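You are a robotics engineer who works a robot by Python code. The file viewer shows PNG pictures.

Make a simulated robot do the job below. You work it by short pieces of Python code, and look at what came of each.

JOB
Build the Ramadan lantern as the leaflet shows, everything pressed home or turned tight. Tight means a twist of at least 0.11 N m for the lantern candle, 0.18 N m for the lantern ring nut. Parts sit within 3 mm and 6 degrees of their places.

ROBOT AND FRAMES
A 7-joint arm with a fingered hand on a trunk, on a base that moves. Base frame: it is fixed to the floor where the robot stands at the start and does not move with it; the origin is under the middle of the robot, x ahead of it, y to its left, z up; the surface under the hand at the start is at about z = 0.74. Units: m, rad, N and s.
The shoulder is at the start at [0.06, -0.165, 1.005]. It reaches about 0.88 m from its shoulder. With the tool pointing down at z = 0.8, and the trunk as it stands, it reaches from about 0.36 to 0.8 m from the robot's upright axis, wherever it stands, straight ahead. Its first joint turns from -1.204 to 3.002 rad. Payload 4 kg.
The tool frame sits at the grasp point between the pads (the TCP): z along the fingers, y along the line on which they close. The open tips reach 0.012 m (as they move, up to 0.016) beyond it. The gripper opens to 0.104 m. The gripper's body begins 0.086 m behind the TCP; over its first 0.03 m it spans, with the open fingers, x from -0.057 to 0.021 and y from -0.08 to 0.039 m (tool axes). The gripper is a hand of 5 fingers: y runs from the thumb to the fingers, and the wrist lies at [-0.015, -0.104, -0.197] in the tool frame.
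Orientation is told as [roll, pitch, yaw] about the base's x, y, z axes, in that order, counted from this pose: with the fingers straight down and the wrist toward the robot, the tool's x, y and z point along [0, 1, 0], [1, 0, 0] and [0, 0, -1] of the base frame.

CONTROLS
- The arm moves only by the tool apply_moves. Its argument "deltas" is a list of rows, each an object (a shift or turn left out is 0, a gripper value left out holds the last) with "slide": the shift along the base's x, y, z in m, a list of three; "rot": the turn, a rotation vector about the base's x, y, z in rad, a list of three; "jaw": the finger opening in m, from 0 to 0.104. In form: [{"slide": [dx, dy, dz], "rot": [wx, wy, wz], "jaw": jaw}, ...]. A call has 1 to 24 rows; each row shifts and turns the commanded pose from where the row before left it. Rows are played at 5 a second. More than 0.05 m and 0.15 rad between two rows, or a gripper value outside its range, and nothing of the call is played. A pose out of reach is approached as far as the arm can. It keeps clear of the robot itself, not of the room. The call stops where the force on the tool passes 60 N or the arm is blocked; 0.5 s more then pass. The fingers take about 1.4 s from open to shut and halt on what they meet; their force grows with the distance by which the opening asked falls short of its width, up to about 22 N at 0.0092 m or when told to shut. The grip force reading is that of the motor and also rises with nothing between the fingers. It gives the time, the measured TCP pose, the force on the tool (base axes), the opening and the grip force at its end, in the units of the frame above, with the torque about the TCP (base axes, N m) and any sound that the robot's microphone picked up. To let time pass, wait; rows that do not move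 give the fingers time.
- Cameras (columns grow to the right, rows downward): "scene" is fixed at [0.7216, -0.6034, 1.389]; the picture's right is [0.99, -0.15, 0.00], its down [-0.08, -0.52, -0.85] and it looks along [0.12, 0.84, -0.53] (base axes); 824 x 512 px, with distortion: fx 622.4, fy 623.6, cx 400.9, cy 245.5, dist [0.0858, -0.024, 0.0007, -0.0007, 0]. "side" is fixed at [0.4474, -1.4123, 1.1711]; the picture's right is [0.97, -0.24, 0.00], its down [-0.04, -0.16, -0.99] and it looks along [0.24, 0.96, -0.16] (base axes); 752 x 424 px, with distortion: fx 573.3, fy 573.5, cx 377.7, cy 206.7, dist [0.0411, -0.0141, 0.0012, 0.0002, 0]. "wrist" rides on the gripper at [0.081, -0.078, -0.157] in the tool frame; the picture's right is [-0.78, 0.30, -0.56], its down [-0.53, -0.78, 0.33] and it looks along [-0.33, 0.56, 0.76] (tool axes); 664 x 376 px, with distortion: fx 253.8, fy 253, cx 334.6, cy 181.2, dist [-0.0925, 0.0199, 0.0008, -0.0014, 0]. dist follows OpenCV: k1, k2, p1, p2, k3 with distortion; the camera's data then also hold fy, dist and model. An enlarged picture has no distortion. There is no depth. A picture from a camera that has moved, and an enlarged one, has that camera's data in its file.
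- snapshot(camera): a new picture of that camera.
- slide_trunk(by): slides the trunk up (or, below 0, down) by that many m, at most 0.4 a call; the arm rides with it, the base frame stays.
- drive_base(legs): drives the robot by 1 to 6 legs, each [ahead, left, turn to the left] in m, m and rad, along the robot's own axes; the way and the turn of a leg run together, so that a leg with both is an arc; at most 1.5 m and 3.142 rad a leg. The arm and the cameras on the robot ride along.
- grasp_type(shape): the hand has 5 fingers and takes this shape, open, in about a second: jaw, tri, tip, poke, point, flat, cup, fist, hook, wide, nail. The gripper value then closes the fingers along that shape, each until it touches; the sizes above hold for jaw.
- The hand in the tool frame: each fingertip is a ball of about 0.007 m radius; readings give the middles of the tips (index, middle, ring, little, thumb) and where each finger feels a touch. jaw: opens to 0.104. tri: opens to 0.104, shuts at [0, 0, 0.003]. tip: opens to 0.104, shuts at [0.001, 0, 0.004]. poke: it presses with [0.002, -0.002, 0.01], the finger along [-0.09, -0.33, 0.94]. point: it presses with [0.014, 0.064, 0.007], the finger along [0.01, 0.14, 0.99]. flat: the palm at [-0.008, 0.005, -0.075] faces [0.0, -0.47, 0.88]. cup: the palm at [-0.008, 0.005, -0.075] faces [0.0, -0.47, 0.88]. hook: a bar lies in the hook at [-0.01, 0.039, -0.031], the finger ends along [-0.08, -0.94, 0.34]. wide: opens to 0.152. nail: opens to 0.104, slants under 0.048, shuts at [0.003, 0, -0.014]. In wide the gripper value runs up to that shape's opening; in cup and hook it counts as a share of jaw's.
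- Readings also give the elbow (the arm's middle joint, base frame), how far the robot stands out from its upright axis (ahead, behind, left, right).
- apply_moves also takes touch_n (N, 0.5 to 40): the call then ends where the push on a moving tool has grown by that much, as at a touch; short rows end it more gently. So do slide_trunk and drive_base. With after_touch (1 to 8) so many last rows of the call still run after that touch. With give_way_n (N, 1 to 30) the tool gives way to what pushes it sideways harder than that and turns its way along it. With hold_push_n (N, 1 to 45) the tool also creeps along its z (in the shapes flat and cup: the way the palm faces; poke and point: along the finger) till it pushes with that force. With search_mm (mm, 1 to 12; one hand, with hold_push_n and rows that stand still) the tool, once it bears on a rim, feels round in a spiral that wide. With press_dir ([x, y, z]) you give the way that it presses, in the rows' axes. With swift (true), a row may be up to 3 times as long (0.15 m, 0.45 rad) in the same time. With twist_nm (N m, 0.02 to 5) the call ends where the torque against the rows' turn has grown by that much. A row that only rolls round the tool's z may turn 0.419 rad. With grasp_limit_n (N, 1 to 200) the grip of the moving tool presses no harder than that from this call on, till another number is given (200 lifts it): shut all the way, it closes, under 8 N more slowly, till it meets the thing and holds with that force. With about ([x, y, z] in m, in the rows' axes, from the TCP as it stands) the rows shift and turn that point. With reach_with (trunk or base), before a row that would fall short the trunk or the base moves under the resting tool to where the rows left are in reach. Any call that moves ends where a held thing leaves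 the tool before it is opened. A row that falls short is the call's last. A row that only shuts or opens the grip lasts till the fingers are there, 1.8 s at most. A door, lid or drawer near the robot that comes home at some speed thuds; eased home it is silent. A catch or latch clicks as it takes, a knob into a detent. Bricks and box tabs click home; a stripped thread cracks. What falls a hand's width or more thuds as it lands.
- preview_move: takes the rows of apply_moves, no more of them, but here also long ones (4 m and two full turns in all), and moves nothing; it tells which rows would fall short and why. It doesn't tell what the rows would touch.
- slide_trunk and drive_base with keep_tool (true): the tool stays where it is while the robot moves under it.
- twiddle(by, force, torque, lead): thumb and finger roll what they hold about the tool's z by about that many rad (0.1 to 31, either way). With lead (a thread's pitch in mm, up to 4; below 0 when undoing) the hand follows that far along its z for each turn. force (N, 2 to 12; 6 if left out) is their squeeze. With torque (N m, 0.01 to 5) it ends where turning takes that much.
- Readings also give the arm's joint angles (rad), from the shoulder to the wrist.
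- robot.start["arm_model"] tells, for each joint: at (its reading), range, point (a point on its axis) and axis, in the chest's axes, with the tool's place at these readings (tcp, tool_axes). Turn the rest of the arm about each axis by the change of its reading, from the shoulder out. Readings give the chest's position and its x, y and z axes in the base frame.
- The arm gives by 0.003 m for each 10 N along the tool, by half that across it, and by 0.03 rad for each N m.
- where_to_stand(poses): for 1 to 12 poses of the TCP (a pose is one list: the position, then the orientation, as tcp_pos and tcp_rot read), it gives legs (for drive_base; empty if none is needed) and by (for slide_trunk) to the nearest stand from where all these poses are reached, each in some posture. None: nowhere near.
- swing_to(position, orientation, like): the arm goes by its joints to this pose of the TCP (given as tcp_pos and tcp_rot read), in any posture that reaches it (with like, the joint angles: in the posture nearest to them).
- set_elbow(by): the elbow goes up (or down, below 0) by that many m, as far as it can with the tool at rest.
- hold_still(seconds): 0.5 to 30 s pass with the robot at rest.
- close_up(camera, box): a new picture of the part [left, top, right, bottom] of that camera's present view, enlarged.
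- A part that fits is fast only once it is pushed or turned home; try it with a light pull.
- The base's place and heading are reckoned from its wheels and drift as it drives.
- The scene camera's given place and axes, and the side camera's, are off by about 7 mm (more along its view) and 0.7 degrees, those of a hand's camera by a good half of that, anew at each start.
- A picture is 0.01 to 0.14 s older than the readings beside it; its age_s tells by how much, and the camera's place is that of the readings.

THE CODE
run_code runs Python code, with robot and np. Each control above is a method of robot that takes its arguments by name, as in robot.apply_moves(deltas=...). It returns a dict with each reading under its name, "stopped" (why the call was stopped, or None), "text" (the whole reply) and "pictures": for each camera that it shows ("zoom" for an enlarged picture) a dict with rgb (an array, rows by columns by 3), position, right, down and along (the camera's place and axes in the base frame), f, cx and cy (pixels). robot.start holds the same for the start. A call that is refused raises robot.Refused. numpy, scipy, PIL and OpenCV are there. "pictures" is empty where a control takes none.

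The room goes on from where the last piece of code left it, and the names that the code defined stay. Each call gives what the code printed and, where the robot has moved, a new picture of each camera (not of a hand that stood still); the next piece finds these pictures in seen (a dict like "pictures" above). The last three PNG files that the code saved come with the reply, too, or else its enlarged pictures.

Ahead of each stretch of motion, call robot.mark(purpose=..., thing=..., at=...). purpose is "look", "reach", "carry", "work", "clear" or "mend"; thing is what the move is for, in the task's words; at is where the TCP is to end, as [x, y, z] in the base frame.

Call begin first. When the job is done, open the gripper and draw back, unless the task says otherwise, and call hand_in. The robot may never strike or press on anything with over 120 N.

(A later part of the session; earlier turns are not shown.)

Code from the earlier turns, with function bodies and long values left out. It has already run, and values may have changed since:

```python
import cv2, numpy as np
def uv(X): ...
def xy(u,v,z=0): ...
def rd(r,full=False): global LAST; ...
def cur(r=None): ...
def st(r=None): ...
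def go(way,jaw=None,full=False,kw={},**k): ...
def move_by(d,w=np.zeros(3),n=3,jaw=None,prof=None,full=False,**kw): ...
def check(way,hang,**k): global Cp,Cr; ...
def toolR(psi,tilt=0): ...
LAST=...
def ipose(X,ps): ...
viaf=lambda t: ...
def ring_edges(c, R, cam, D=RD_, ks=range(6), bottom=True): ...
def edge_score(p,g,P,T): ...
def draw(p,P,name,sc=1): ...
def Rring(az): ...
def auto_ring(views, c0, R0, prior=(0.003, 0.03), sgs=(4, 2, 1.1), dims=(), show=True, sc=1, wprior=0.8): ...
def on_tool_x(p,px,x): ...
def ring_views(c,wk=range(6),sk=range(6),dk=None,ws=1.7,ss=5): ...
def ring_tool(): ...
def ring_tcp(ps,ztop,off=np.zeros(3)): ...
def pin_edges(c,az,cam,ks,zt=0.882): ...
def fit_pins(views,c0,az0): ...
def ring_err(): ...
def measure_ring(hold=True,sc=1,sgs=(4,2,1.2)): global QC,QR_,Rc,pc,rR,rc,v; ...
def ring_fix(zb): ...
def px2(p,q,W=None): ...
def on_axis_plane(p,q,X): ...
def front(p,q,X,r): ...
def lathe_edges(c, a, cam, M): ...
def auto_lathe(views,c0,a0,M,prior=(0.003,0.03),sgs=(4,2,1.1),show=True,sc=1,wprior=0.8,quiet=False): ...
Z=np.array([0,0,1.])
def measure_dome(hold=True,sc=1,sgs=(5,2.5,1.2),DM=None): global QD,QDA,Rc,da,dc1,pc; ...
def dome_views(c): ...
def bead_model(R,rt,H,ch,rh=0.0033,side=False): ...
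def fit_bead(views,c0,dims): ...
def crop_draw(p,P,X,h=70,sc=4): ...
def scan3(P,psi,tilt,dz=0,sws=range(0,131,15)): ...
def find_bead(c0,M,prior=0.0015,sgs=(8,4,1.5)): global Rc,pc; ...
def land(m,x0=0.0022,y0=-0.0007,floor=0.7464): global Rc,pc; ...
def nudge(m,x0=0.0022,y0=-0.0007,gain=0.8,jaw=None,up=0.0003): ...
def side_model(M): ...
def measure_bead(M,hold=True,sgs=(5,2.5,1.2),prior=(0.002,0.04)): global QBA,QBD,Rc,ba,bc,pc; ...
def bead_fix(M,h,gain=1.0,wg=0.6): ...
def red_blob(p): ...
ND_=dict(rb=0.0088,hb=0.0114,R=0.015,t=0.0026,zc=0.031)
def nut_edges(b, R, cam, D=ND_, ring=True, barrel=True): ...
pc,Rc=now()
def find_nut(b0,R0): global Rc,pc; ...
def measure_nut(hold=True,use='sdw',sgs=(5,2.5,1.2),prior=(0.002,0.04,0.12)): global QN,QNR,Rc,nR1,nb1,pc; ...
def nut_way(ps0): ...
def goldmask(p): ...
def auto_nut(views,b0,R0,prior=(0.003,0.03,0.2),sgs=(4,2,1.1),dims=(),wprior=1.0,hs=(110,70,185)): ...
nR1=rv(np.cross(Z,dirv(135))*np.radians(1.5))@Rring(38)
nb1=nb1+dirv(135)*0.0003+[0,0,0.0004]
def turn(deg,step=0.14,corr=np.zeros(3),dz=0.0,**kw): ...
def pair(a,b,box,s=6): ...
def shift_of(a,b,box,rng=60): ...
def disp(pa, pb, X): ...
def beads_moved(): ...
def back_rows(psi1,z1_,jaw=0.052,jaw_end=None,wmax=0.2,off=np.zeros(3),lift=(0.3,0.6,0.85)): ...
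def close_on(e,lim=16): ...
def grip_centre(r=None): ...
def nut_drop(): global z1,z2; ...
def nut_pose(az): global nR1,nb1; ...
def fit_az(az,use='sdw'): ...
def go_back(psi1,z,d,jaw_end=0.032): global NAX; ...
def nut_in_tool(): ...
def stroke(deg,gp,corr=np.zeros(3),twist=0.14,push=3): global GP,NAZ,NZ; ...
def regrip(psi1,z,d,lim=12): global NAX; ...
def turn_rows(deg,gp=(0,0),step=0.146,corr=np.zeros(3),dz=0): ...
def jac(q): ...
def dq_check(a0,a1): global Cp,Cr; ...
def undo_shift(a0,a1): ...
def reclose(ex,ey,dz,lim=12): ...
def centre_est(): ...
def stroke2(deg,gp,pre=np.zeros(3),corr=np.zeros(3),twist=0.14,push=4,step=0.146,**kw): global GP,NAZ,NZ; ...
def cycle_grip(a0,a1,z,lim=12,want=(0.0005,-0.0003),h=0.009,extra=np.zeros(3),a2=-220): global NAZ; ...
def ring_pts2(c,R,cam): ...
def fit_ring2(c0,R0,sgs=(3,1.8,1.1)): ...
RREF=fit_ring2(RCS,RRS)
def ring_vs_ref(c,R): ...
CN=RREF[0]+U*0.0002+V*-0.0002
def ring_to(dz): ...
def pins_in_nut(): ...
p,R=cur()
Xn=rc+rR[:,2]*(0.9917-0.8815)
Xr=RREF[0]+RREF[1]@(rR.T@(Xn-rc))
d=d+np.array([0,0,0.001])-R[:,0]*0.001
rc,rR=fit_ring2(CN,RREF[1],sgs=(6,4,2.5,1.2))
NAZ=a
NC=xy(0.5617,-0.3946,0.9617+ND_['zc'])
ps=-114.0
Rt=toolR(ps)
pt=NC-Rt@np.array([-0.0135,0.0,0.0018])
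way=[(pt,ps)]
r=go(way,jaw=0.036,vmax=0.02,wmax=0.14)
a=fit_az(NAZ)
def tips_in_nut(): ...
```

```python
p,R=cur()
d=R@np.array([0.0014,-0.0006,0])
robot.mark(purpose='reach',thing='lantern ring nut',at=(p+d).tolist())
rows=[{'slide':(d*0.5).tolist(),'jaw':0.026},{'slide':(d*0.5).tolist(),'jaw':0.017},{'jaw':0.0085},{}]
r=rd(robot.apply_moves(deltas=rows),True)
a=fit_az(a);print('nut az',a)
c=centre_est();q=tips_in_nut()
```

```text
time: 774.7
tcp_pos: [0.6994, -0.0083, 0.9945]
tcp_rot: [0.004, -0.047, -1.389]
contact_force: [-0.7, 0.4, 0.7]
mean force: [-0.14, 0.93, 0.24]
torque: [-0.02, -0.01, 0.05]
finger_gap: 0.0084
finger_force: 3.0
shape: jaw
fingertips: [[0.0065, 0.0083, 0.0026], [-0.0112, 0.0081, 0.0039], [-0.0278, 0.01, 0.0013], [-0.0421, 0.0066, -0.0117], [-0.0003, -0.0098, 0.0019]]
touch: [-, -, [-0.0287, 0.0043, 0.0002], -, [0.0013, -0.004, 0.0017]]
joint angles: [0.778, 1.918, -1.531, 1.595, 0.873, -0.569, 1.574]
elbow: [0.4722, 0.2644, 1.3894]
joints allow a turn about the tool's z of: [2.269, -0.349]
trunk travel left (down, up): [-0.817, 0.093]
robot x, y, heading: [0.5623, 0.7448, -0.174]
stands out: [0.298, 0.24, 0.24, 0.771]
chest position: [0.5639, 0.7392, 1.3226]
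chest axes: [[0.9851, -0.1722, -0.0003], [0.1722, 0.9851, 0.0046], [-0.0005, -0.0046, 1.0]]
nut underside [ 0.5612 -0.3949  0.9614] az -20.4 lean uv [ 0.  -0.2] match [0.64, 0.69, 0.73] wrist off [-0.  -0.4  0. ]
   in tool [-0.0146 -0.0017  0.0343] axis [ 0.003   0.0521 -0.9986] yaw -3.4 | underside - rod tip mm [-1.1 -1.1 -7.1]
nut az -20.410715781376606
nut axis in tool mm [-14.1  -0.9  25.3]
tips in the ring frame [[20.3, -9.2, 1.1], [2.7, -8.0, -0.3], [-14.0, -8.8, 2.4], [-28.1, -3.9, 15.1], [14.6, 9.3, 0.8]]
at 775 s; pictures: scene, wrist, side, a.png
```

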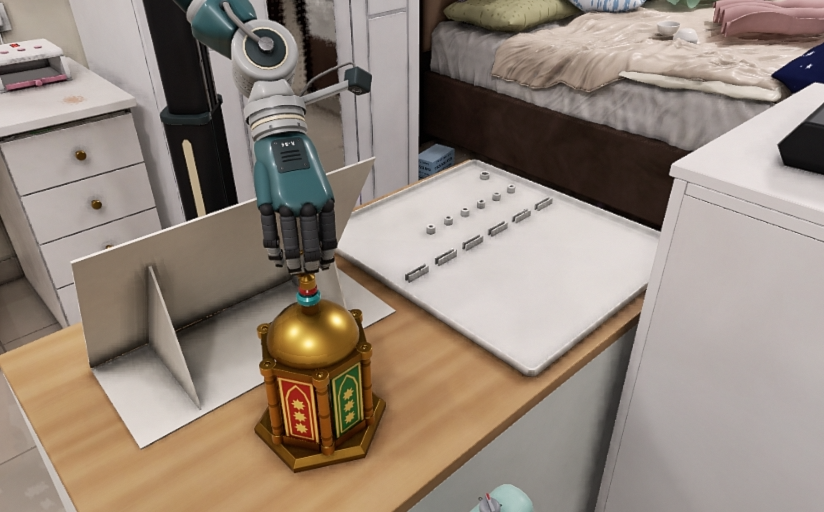

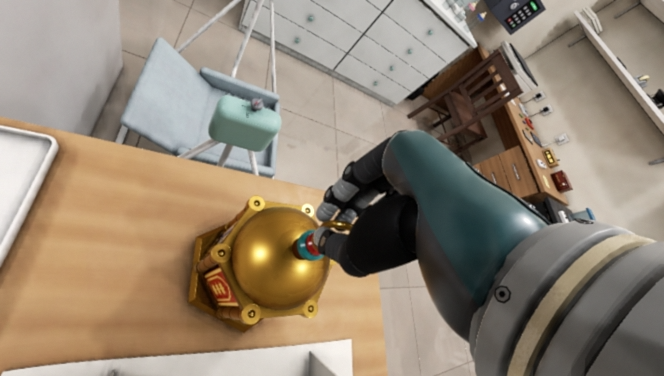

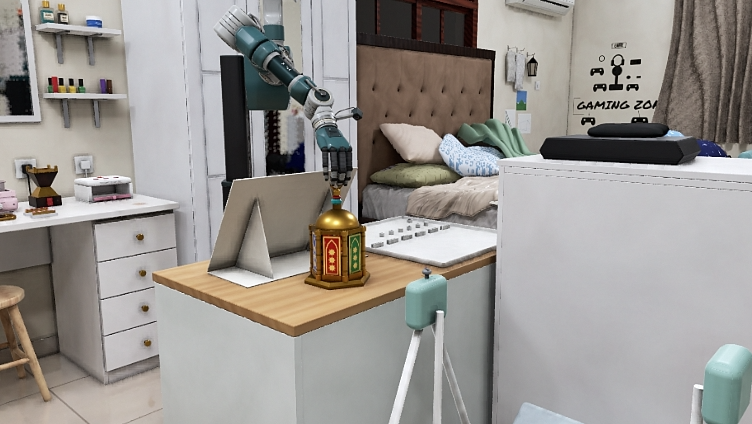

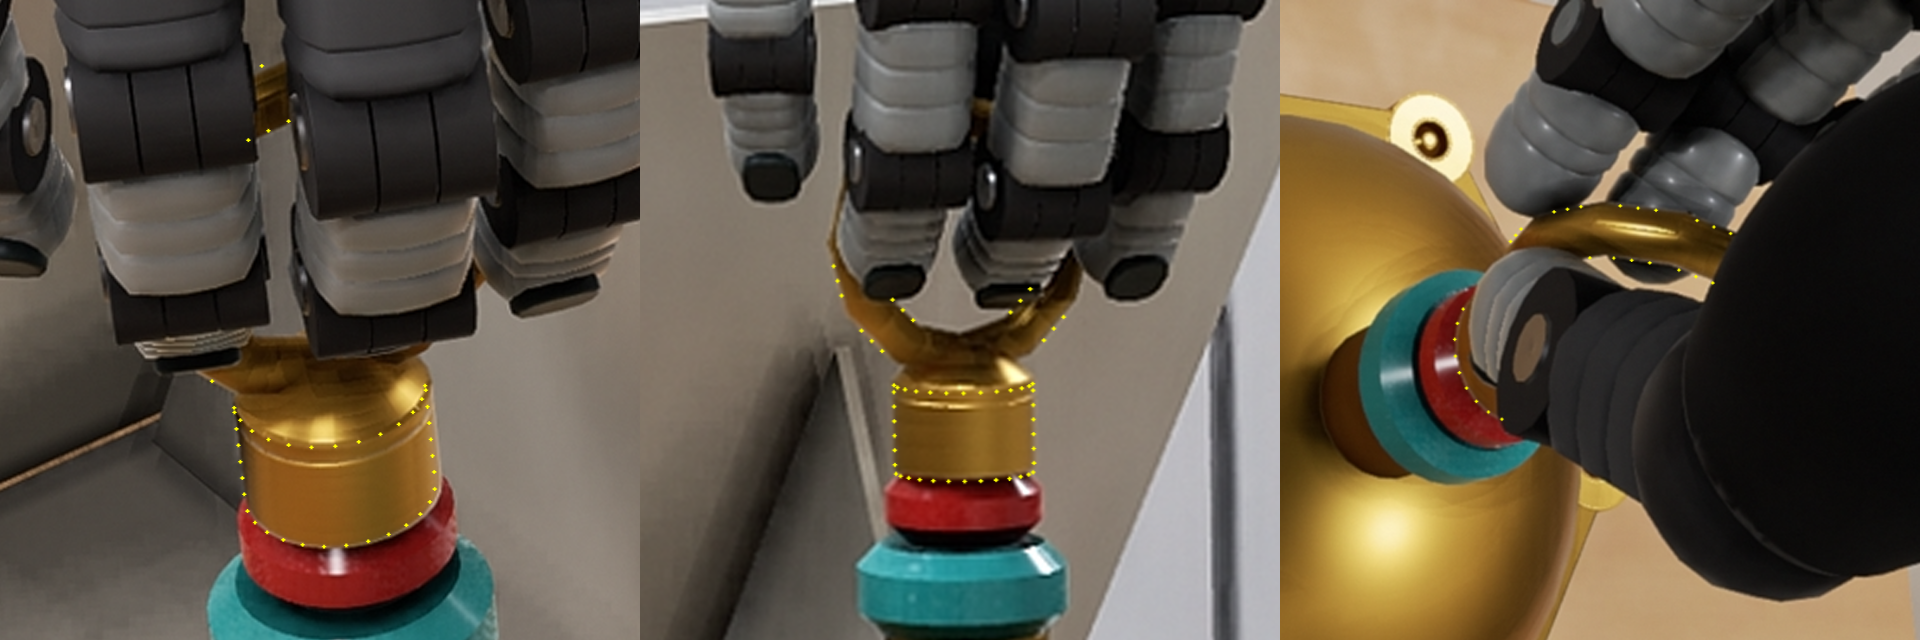

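```python
p,R=cur()
robot.mark(purpose='work',thing='lantern ring nut',at=p.tolist())
def twist_read(r,n=2):
    TT=[r['torque']+r['contact_force']]
    for i in range(n):
        r=robot.hold_still(seconds=0.5);TT.append(r['torque']+r['contact_force'])
    TT=np.array(TT);p,R=cur(r);F=TT[:,3:].mean(0);o=NC-p
    print('Tz',TT[:,2],'mean %.3f'%TT[:,2].mean(),'about the nut %.3f'%(TT[:,2].mean()-np.cross(o,F)[2]),'F tool',(R.T@F).round(1));rd(r);print(r['fingertips'],r.get('touch'));return r
rows=turn_rows(-9,(-0.014,0),step=0.03)+[{},{}]
r=rd(robot.apply_moves(deltas=rows,twist_nm=0.22),True);st()
r=twist_read(r)
a=fit_az(a);print('nut az',a)
c=centre_est();q=tips_in_nut()
```

```text
time: 776.8
tcp_pos: [0.6991, -0.0096, 0.9945]
tcp_rot: [0.001, -0.048, -1.547]
contact_force: [0.2, -0.1, 0.0]
mean force: [0.39, 0.13, 0.49]
torque: [0.04, 0.01, 0.07]
finger_gap: 0.0072
finger_force: 0.7
shape: jaw
fingertips: [[0.0059, 0.0102, 0.004], [-0.0112, 0.0097, 0.0041], [-0.0278, 0.0099, 0.0016], [-0.0428, 0.0061, -0.0112], [0.0001, -0.014, 0.0033]]
touch: [-, -, [-0.0286, 0.0036, 0.0006], -, [0.0007, -0.008, 0.0043]]
joint angles: [0.791, 1.892, -1.504, 1.593, 0.885, -0.717, 1.681]
elbow: [0.4774, 0.2607, 1.3867]
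joints allow a turn about the tool's z of: [2.094, -0.524]
trunk travel left (down, up): [-0.817, 0.093]
robot x, y, heading: [0.5623, 0.7448, -0.174]
stands out: [0.294, 0.24, 0.24, 0.772]
chest position: [0.5641, 0.739, 1.3226]
chest axes: [[0.9851, -0.1722, -0.0005], [0.1722, 0.9851, 0.0047], [-0.0003, -0.0047, 1.0]]
   psi -122.8 sw 51 q [ 0.791  1.892 -1.504  1.593  0.885 -0.717  1.681] elbow [ 0.5414 -0.0527  1.3867] chest z 1.3226 leaflet hand 0.114
Tz [0.07 0.06 0.04] mean 0.057 about the nut 0.053 F tool [ 0.5  0.3 -0.4]
t 777.8 uvz [ 0.5729 -0.4008  0.9944] rpy [0.002, -0.048, -1.546] F [0.8, -0.4, 0.6] T [-0.02, 0.02, 0.04] gap 0.0065 0.0 stop: None
[[0.0059, 0.0102, 0.004], [-0.0112, 0.0097, 0.0041], [-0.0278, 0.0099, 0.0016], [-0.0428, 0.0061, -0.0112], [0.0001, -0.014, 0.0033]] [None, None, [-0.0293, 0.004, 0.0014], None, [0.0012, -0.008, 0.0039]]
nut underside [ 0.5607 -0.3941  0.962 ] az -21.4 lean uv [-0.  0.] match [0.67, 0.69, 0.51] wrist off [-0.9 -0.5  0.6]
   in tool [-0.0141 -0.0019  0.0321] axis [ 0.0006  0.0464 -0.9989] yaw -11.5 | underside - rod tip mm [-1.6 -0.3 -6.5]
nut az -21.436456274674633
nut axis in tool mm [-14.3  -0.6  22.6]
tips in the ring frame [[18.1, -13.8, -3.1], [1.4, -9.9, -3.2], [-14.9, -6.6, -0.7], [-28.7, 0.7, 11.9], [17.2, 11.1, -3.5]]
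at 778 s; pictures: scene, wrist, side, a.png
```

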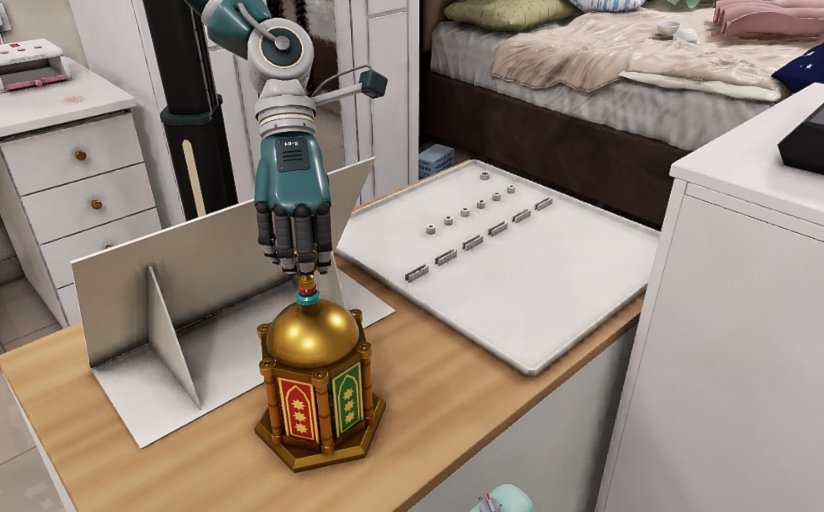

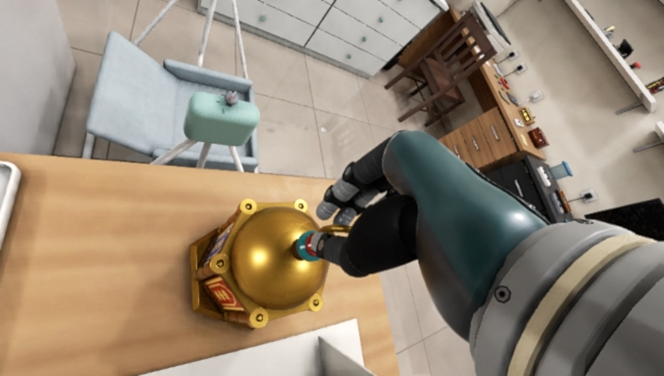

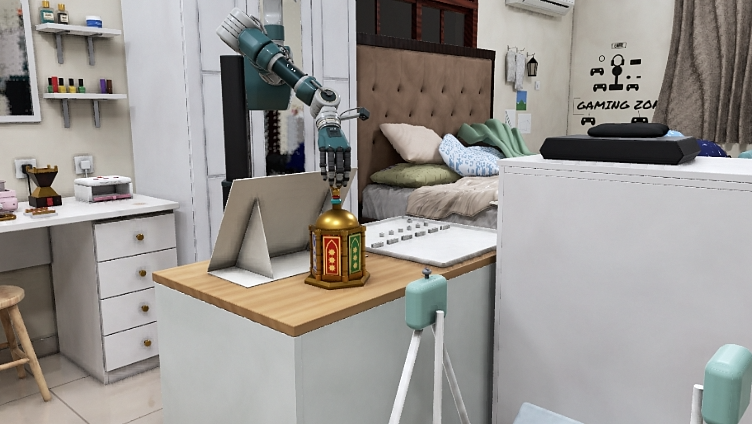

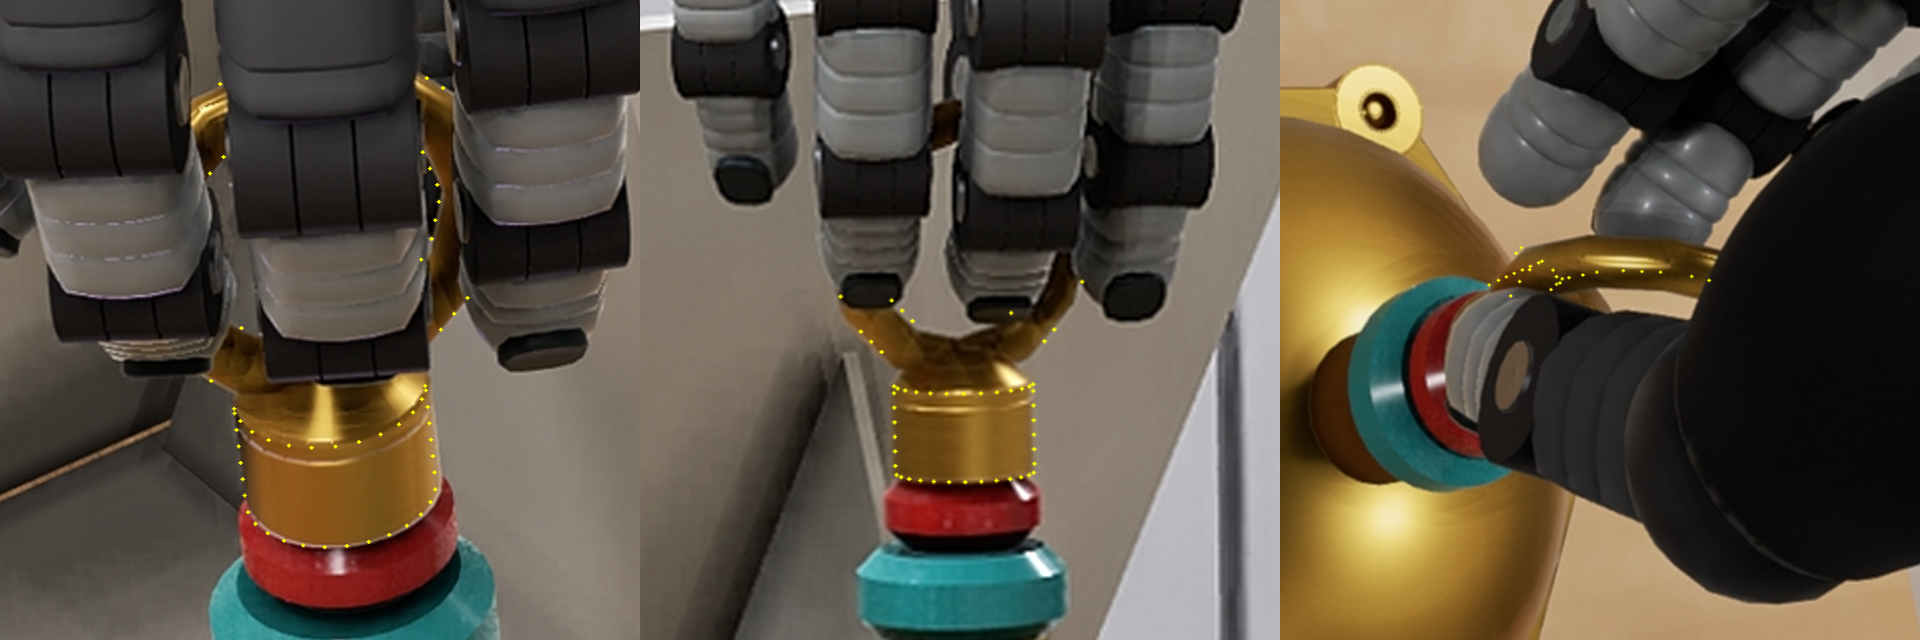

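```python
r=rd(robot.apply_moves(deltas=[{'jaw':0.0},{},{}],grasp_limit_n=6),True)
r=twist_read(r)
a=fit_az(a);print('nut az',a)
c=centre_est();q=tips_in_nut()
```

```text
time: 778.6
tcp_pos: [0.6993, -0.0096, 0.9943]
tcp_rot: [0.0, -0.045, -1.546]
contact_force: [-0.2, 0.8, -0.7]
mean force: [0.4, 0.41, -0.05]
torque: [-0.02, 0.03, 0.1]
finger_gap: 0.0079
finger_force: 6.3
shape: jaw
fingertips: [[0.0064, 0.0058, 0.0026], [-0.0115, 0.0068, 0.0029], [-0.0274, 0.011, 0.0016], [-0.0428, 0.0061, -0.0112], [-0.0011, -0.0118, 0.0019]]
touch: [-, -, [-0.0292, 0.006, 0.0008], -, [0.0012, -0.0054, 0.0034]]
joint angles: [0.791, 1.89, -1.503, 1.592, 0.885, -0.717, 1.679]
elbow: [0.4776, 0.257, 1.3843]
joints allow a turn about the tool's z of: [2.094, -0.524]
trunk travel left (down, up): [-0.817, 0.093]
robot x, y, heading: [0.5623, 0.7449, -0.174]
stands out: [0.295, 0.24, 0.24, 0.771]
chest position: [0.564, 0.7391, 1.3225]
chest axes: [[0.9851, -0.1722, -0.0004], [0.1722, 0.985, 0.0047], [-0.0004, -0.0047, 1.0]]
Tz [0.1  0.1  0.09] mean 0.097 about the nut 0.106 F tool [ 0.2 -0.7  0.4]
t 779.6 uvz [ 0.5729 -0.4011  0.9945] rpy [0.002, -0.047, -1.546] F [-0.1, 0.5, 0.0] T [0.0, 0.02, 0.09] gap 0.0067 6.3 stop: None
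[[0.0064, 0.0058, 0.0026], [-0.0115, 0.0068, 0.0029], [-0.0274, 0.0109, 0.0019], [-0.0428, 0.0061, -0.0112], [0.0, -0.0118, 0.0017]] [[0.0028, -0.0003, 0.0012], None, [-0.0275, 0.0059, 0.0013], None, [0.0011, -0.0047, 0.0029]]
nut underside [ 0.5609 -0.3947  0.9614] az -20.1 lean uv [-0.1  0.2] match [0.62, 0.7, 0.68] wrist off [-0.3 -1.   0.2]
   in tool [-0.0138 -0.0017  0.0328] axis [-0.0024  0.0455 -0.999 ] yaw -12.8 | underside - rod tip mm [-1.3 -0.9 -7.1]
nut az -20.089735454687737
nut axis in tool mm [-13.2  -0.2  23.6]
tips in the ring frame [[18.4, -9.4, -0.9], [0.7, -6.4, -1.1], [-15.7, -6.8, 0.1], [-29.5, 1.9, 13.0], [16.1, 9.3, -0.8]]
at 780 s; pictures: scene, wrist, side, a.png
```

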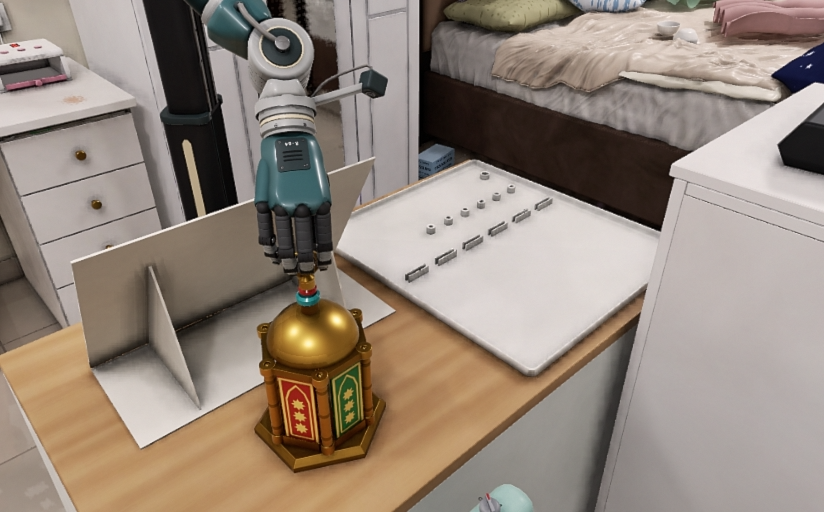

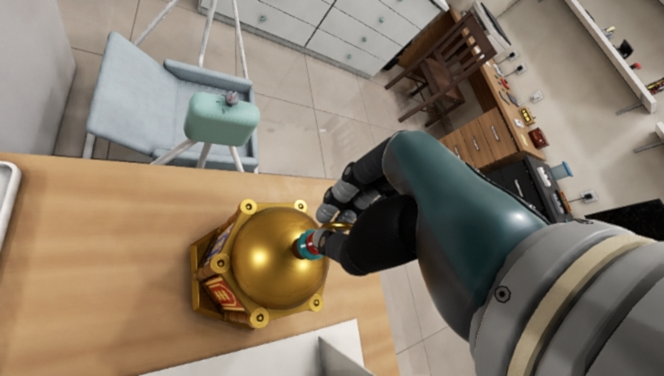

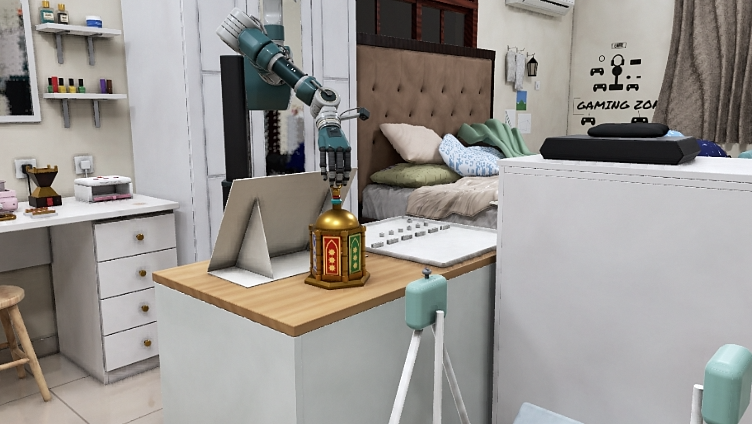

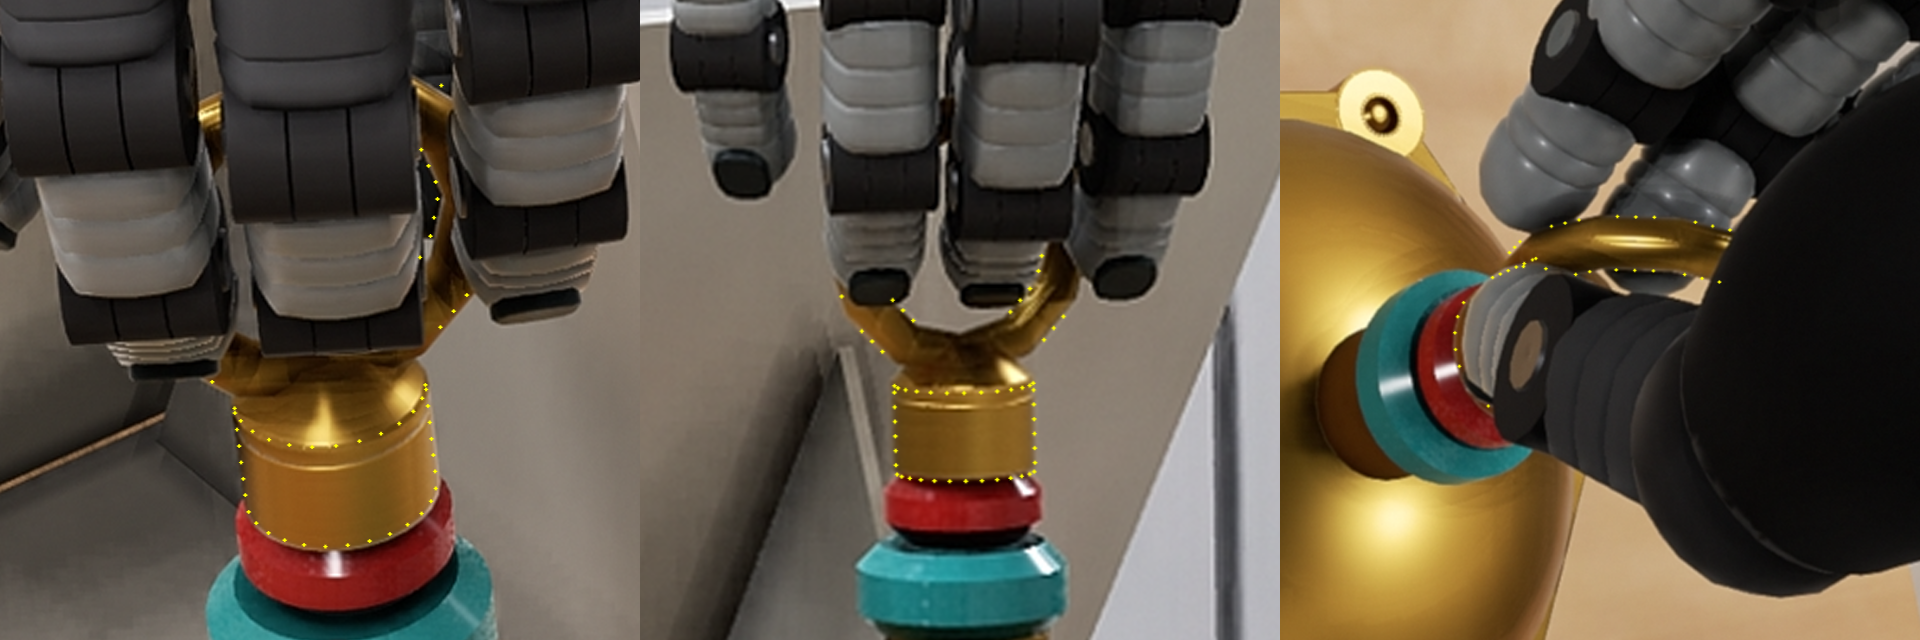

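```python
rows=turn_rows(-6,(-0.0135,0),step=0.025)
for x in rows: x['jaw']=0.0
r=rd(robot.apply_moves(deltas=rows+[{},{}],grasp_limit_n=13,twist_nm=0.19),True);st()
r=twist_read(r)
a=fit_az(a);print('nut az',a)
c=centre_est();q=tips_in_nut()
```

```text
time: 781.1
tcp_pos: [0.7015, -0.011, 0.9937]
tcp_rot: [0.001, -0.049, -1.649]
contact_force: [0.7, 2.4, -0.8]
mean force: [-0.04, 2.29, -0.5]
torque: [0.03, 0.03, 0.18]
finger_gap: 0.0042
finger_force: 13.4
shape: jaw
fingertips: [[0.0064, 0.0044, 0.0032], [-0.0115, 0.005, 0.002], [-0.0284, 0.0132, 0.0012], [-0.0434, 0.0054, -0.0122], [-0.0006, -0.011, 0.002]]
touch: [[0.0035, 0.0009, 0.0018], -, [-0.0293, 0.0092, 0.0014], -, [0.0, -0.0038, 0.0032]]
joint angles: [0.796, 1.866, -1.482, 1.581, 0.901, -0.81, 1.74]
elbow: [0.4819, 0.2563, 1.3771]
joints allow a turn about the tool's z of: [1.92, -0.698]
trunk travel left (down, up): [-0.817, 0.093]
robot x, y, heading: [0.5623, 0.7449, -0.174]
stands out: [0.293, 0.24, 0.24, 0.77]
chest position: [0.564, 0.7406, 1.3207]
chest axes: [[0.9851, -0.1721, -0.0005], [0.1721, 0.9851, 0.0043], [-0.0002, -0.0043, 1.0]]
   psi -128.7 sw 53 q [ 0.796  1.866 -1.482  1.581  0.901 -0.81   1.74 ] elbow [ 0.5426 -0.0589  1.3771] chest z 1.3207 leaflet hand 0.116
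Tz [0.18 0.21 0.14] mean 0.177 about the nut 0.209 F tool [ 0.2 -2.1 -0.3]
t 782.1 uvz [ 0.5738 -0.4033  0.9937] rpy [0.001, -0.049, -1.649] F [0.5, 2.5, 0.4] T [0.0, 0.02, 0.14] gap 0.0039 13.2 stop: None
[[0.0064, 0.0044, 0.0032], [-0.0115, 0.005, 0.002], [-0.0284, 0.0132, 0.0012], [-0.0434, 0.0054, -0.0122], [-0.0018, -0.0089, 0.0021]] [[0.0028, 0.0012, 0.0022], None, [-0.0284, 0.0086, 0.0012], None, [0.0004, -0.0038, 0.0034]]
nut underside [ 0.561  -0.3947  0.9614] az -21.5 lean uv [0.3 0. ] match [0.57, 0.67, 0.62] wrist off [-0.6  0.6  0.2]
   in tool [-0.0154 -0.0009  0.0328] axis [ 0.0048  0.0445 -0.999 ] yaw -17.2 | underside - rod tip mm [-1.3 -0.9 -7.1]
nut az -21.531352664577422
nut axis in tool mm [-15.9  -0.6  23.6]
tips in the ring frame [[20.3, -10.6, -1.4], [3.0, -5.8, -0.3], [-15.6, -8.6, 0.8], [-27.5, 3.9, 13.7], [16.4, 4.6, -1.0]]
at 782 s; pictures: scene, wrist, side, a.png
```

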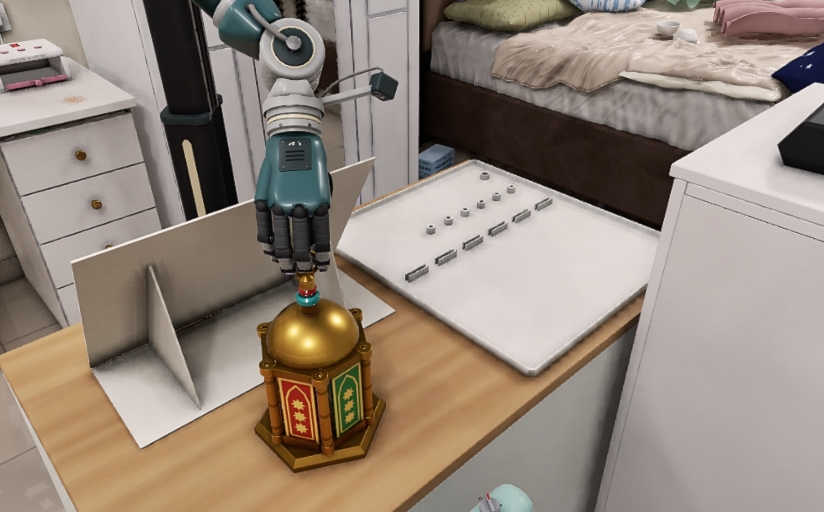

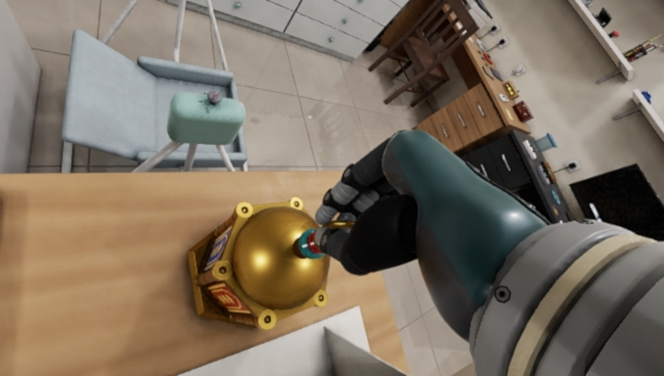

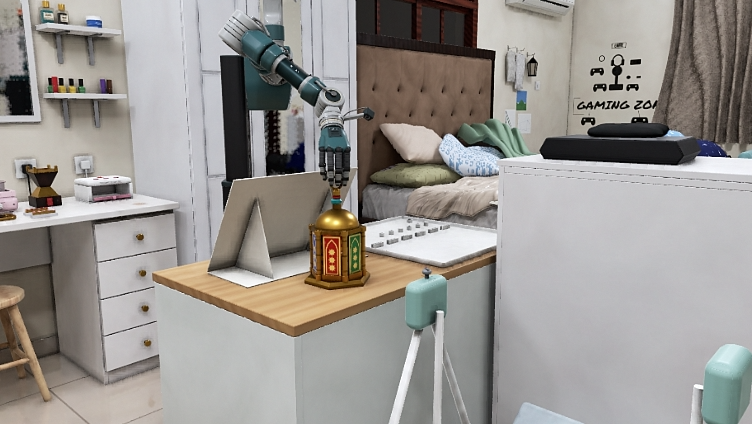

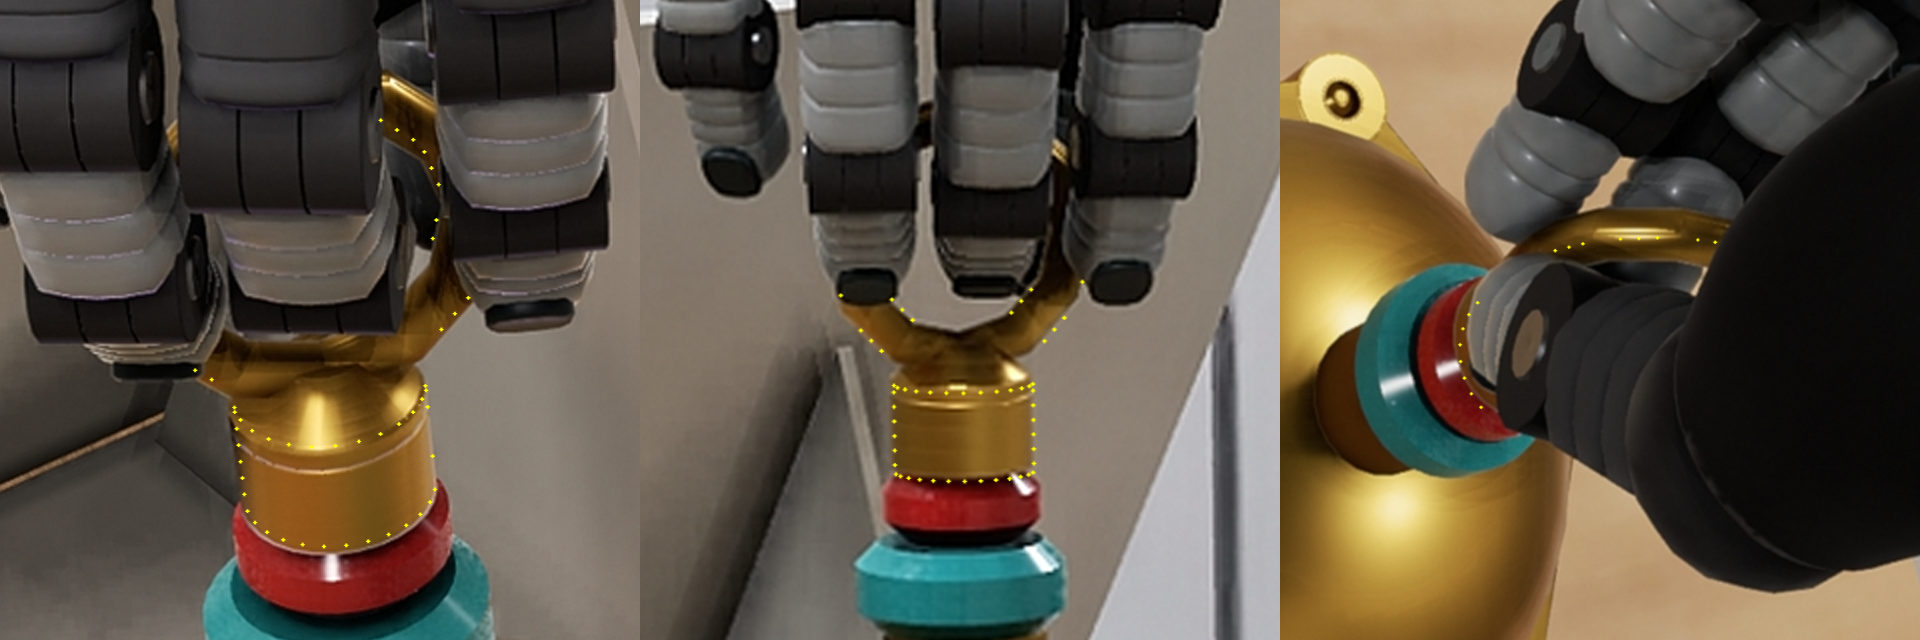

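```python
p,R=cur()
rows=turn_rows(-6,(-0.0145,0),step=0.025,corr=-R[:,1]*0.0011)
for x in rows: x['jaw']=0.0
r=rd(robot.apply_moves(deltas=rows+[{},{}],grasp_limit_n=15,twist_nm=0.13),True);st()
r=twist_read(r,3)
a=fit_az(a);print('nut az',a)
c=centre_est();q=tips_in_nut()
```

```text
time: 784.1
tcp_pos: [0.7014, -0.0109, 0.9938]
tcp_rot: [0.003, -0.049, -1.754]
contact_force: [0.4, 0.4, 0.1]
mean force: [-0.22, 0.83, 0.12]
torque: [0.01, 0.02, 0.2]
finger_gap: 0.0039
finger_force: 14.6
shape: jaw
fingertips: [[0.0054, 0.0041, 0.0032], [-0.0115, 0.005, 0.002], [-0.0279, 0.0149, 0.0018], [-0.0434, 0.0054, -0.0122], [-0.0018, -0.0089, 0.0021]]
touch: [[0.0026, 0.0005, 0.0021], -, [-0.029, 0.0095, 0.0006], -, [-0.0001, -0.0044, 0.0016]]
joint angles: [0.799, 1.843, -1.461, 1.574, 0.916, -0.904, 1.806]
elbow: [0.4902, 0.2536, 1.3742]
joints allow a turn about the tool's z of: [1.92, -0.698]
trunk travel left (down, up): [-0.817, 0.093]
robot x, y, heading: [0.5623, 0.7448, -0.174]
stands out: [0.3, 0.24, 0.24, 0.768]
chest position: [0.564, 0.7401, 1.3207]
chest axes: [[0.9851, -0.1722, -0.0005], [0.1722, 0.9851, 0.0047], [-0.0003, -0.0047, 1.0]]
   psi -134.7 sw 54 q [ 0.799  1.843 -1.461  1.574  0.916 -0.904  1.806] elbow [ 0.548  -0.0658  1.3742] chest z 1.3207 leaflet hand 0.117
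Tz [0.2  0.2  0.23 0.2 ] mean 0.208 about the nut 0.218 F tool [-0.1 -0.7  0.1]
t 785.7 uvz [ 0.5738 -0.4033  0.9938] rpy [0.003, -0.049, -1.754] F [-0.2, 0.1, -0.3] T [-0.01, 0.01, 0.2] gap 0.003 14.8 stop: None
[[0.0072, 0.0041, 0.0019], [-0.0115, 0.005, 0.002], [-0.0279, 0.0149, 0.0018], [-0.0434, 0.0054, -0.0122], [-0.0018, -0.0089, 0.0021]] [[0.0027, 0.0012, 0.0021], None, [-0.0288, 0.0103, 0.0008], None, [0.0007, -0.0038, 0.004]]
nut underside [ 0.5605 -0.3947  0.961 ] az -20.3 lean uv [0. 0.] match [0.65, 0.63, 0.64] wrist off [-0.5  0.4  0.3]
   in tool [-0.0154  0.0009  0.0332] axis [ 0.0005  0.0461 -0.9989] yaw -24.4 | underside - rod tip mm [-1.8 -0.9 -7.5]
nut az -20.315763568545684
nut axis in tool mm [-15.8   1.4  23.9]
tips in the ring frame [[20.5, -11.1, 0.0], [3.1, -4.2, -0.1], [-15.9, -6.5, 0.6], [-25.9, 9.2, 14.1], [17.6, 4.4, -0.8]]
at 786 s; pictures: scene, wrist, side, a.png
```

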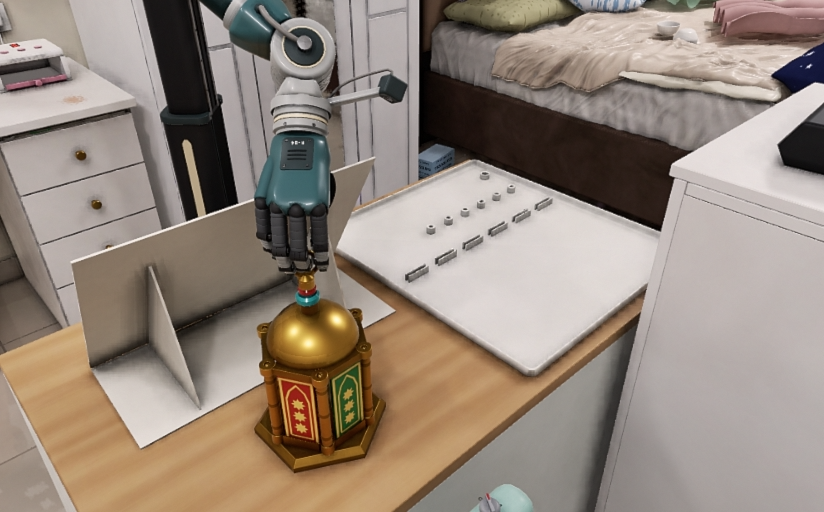

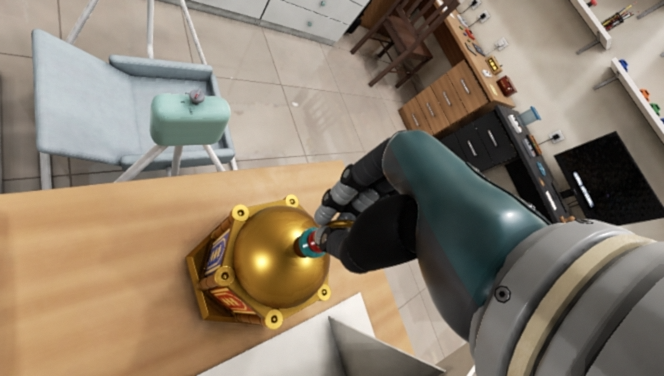

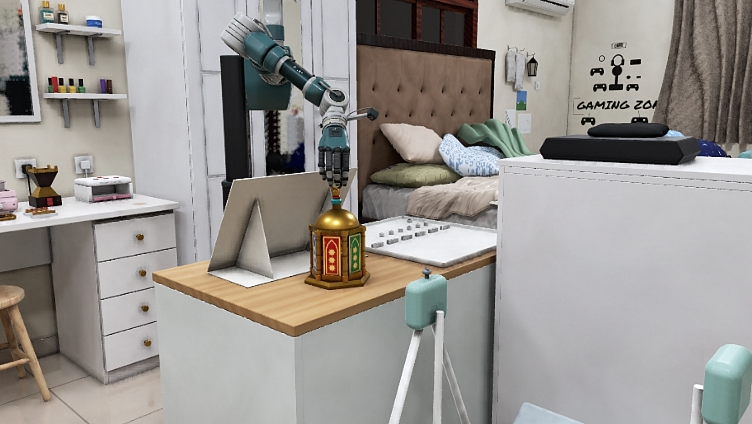

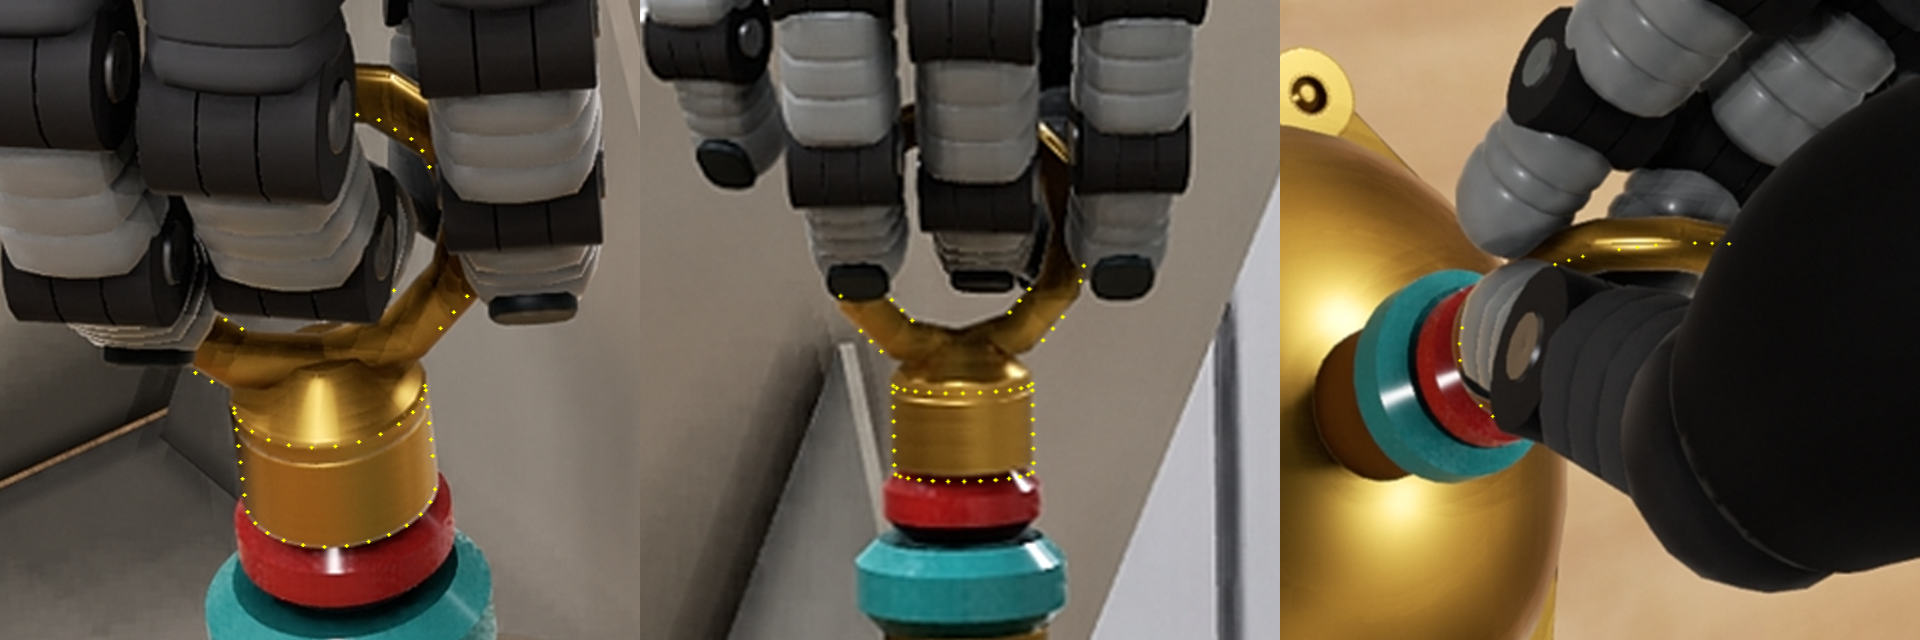

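```python
rc,rR=fit_ring2(CN+Z*0.001,RREF[1],sgs=(6,4,2.5,1.2));ring_vs_ref(rc,rR)
```

```text
ring [ 0.5618 -0.3939  0.883 ] az -120.51 lean [-0.99 -0.23] match [0.72, 0.7, 0.63] wrist off [ 0.8 -0.6 -0.3]
{0: [0.1, -1.4, 2.8], 60: [1.1, -0.8, 2.8], 120: [1.2, 0.3, 1.6], 180: [0.2, 0.9, 0.3], 240: [-0.8, 0.3, 0.2], 300: [-0.9, -0.8, 1.5]}
at 786 s; pictures: a.png, b.png, c.png
```

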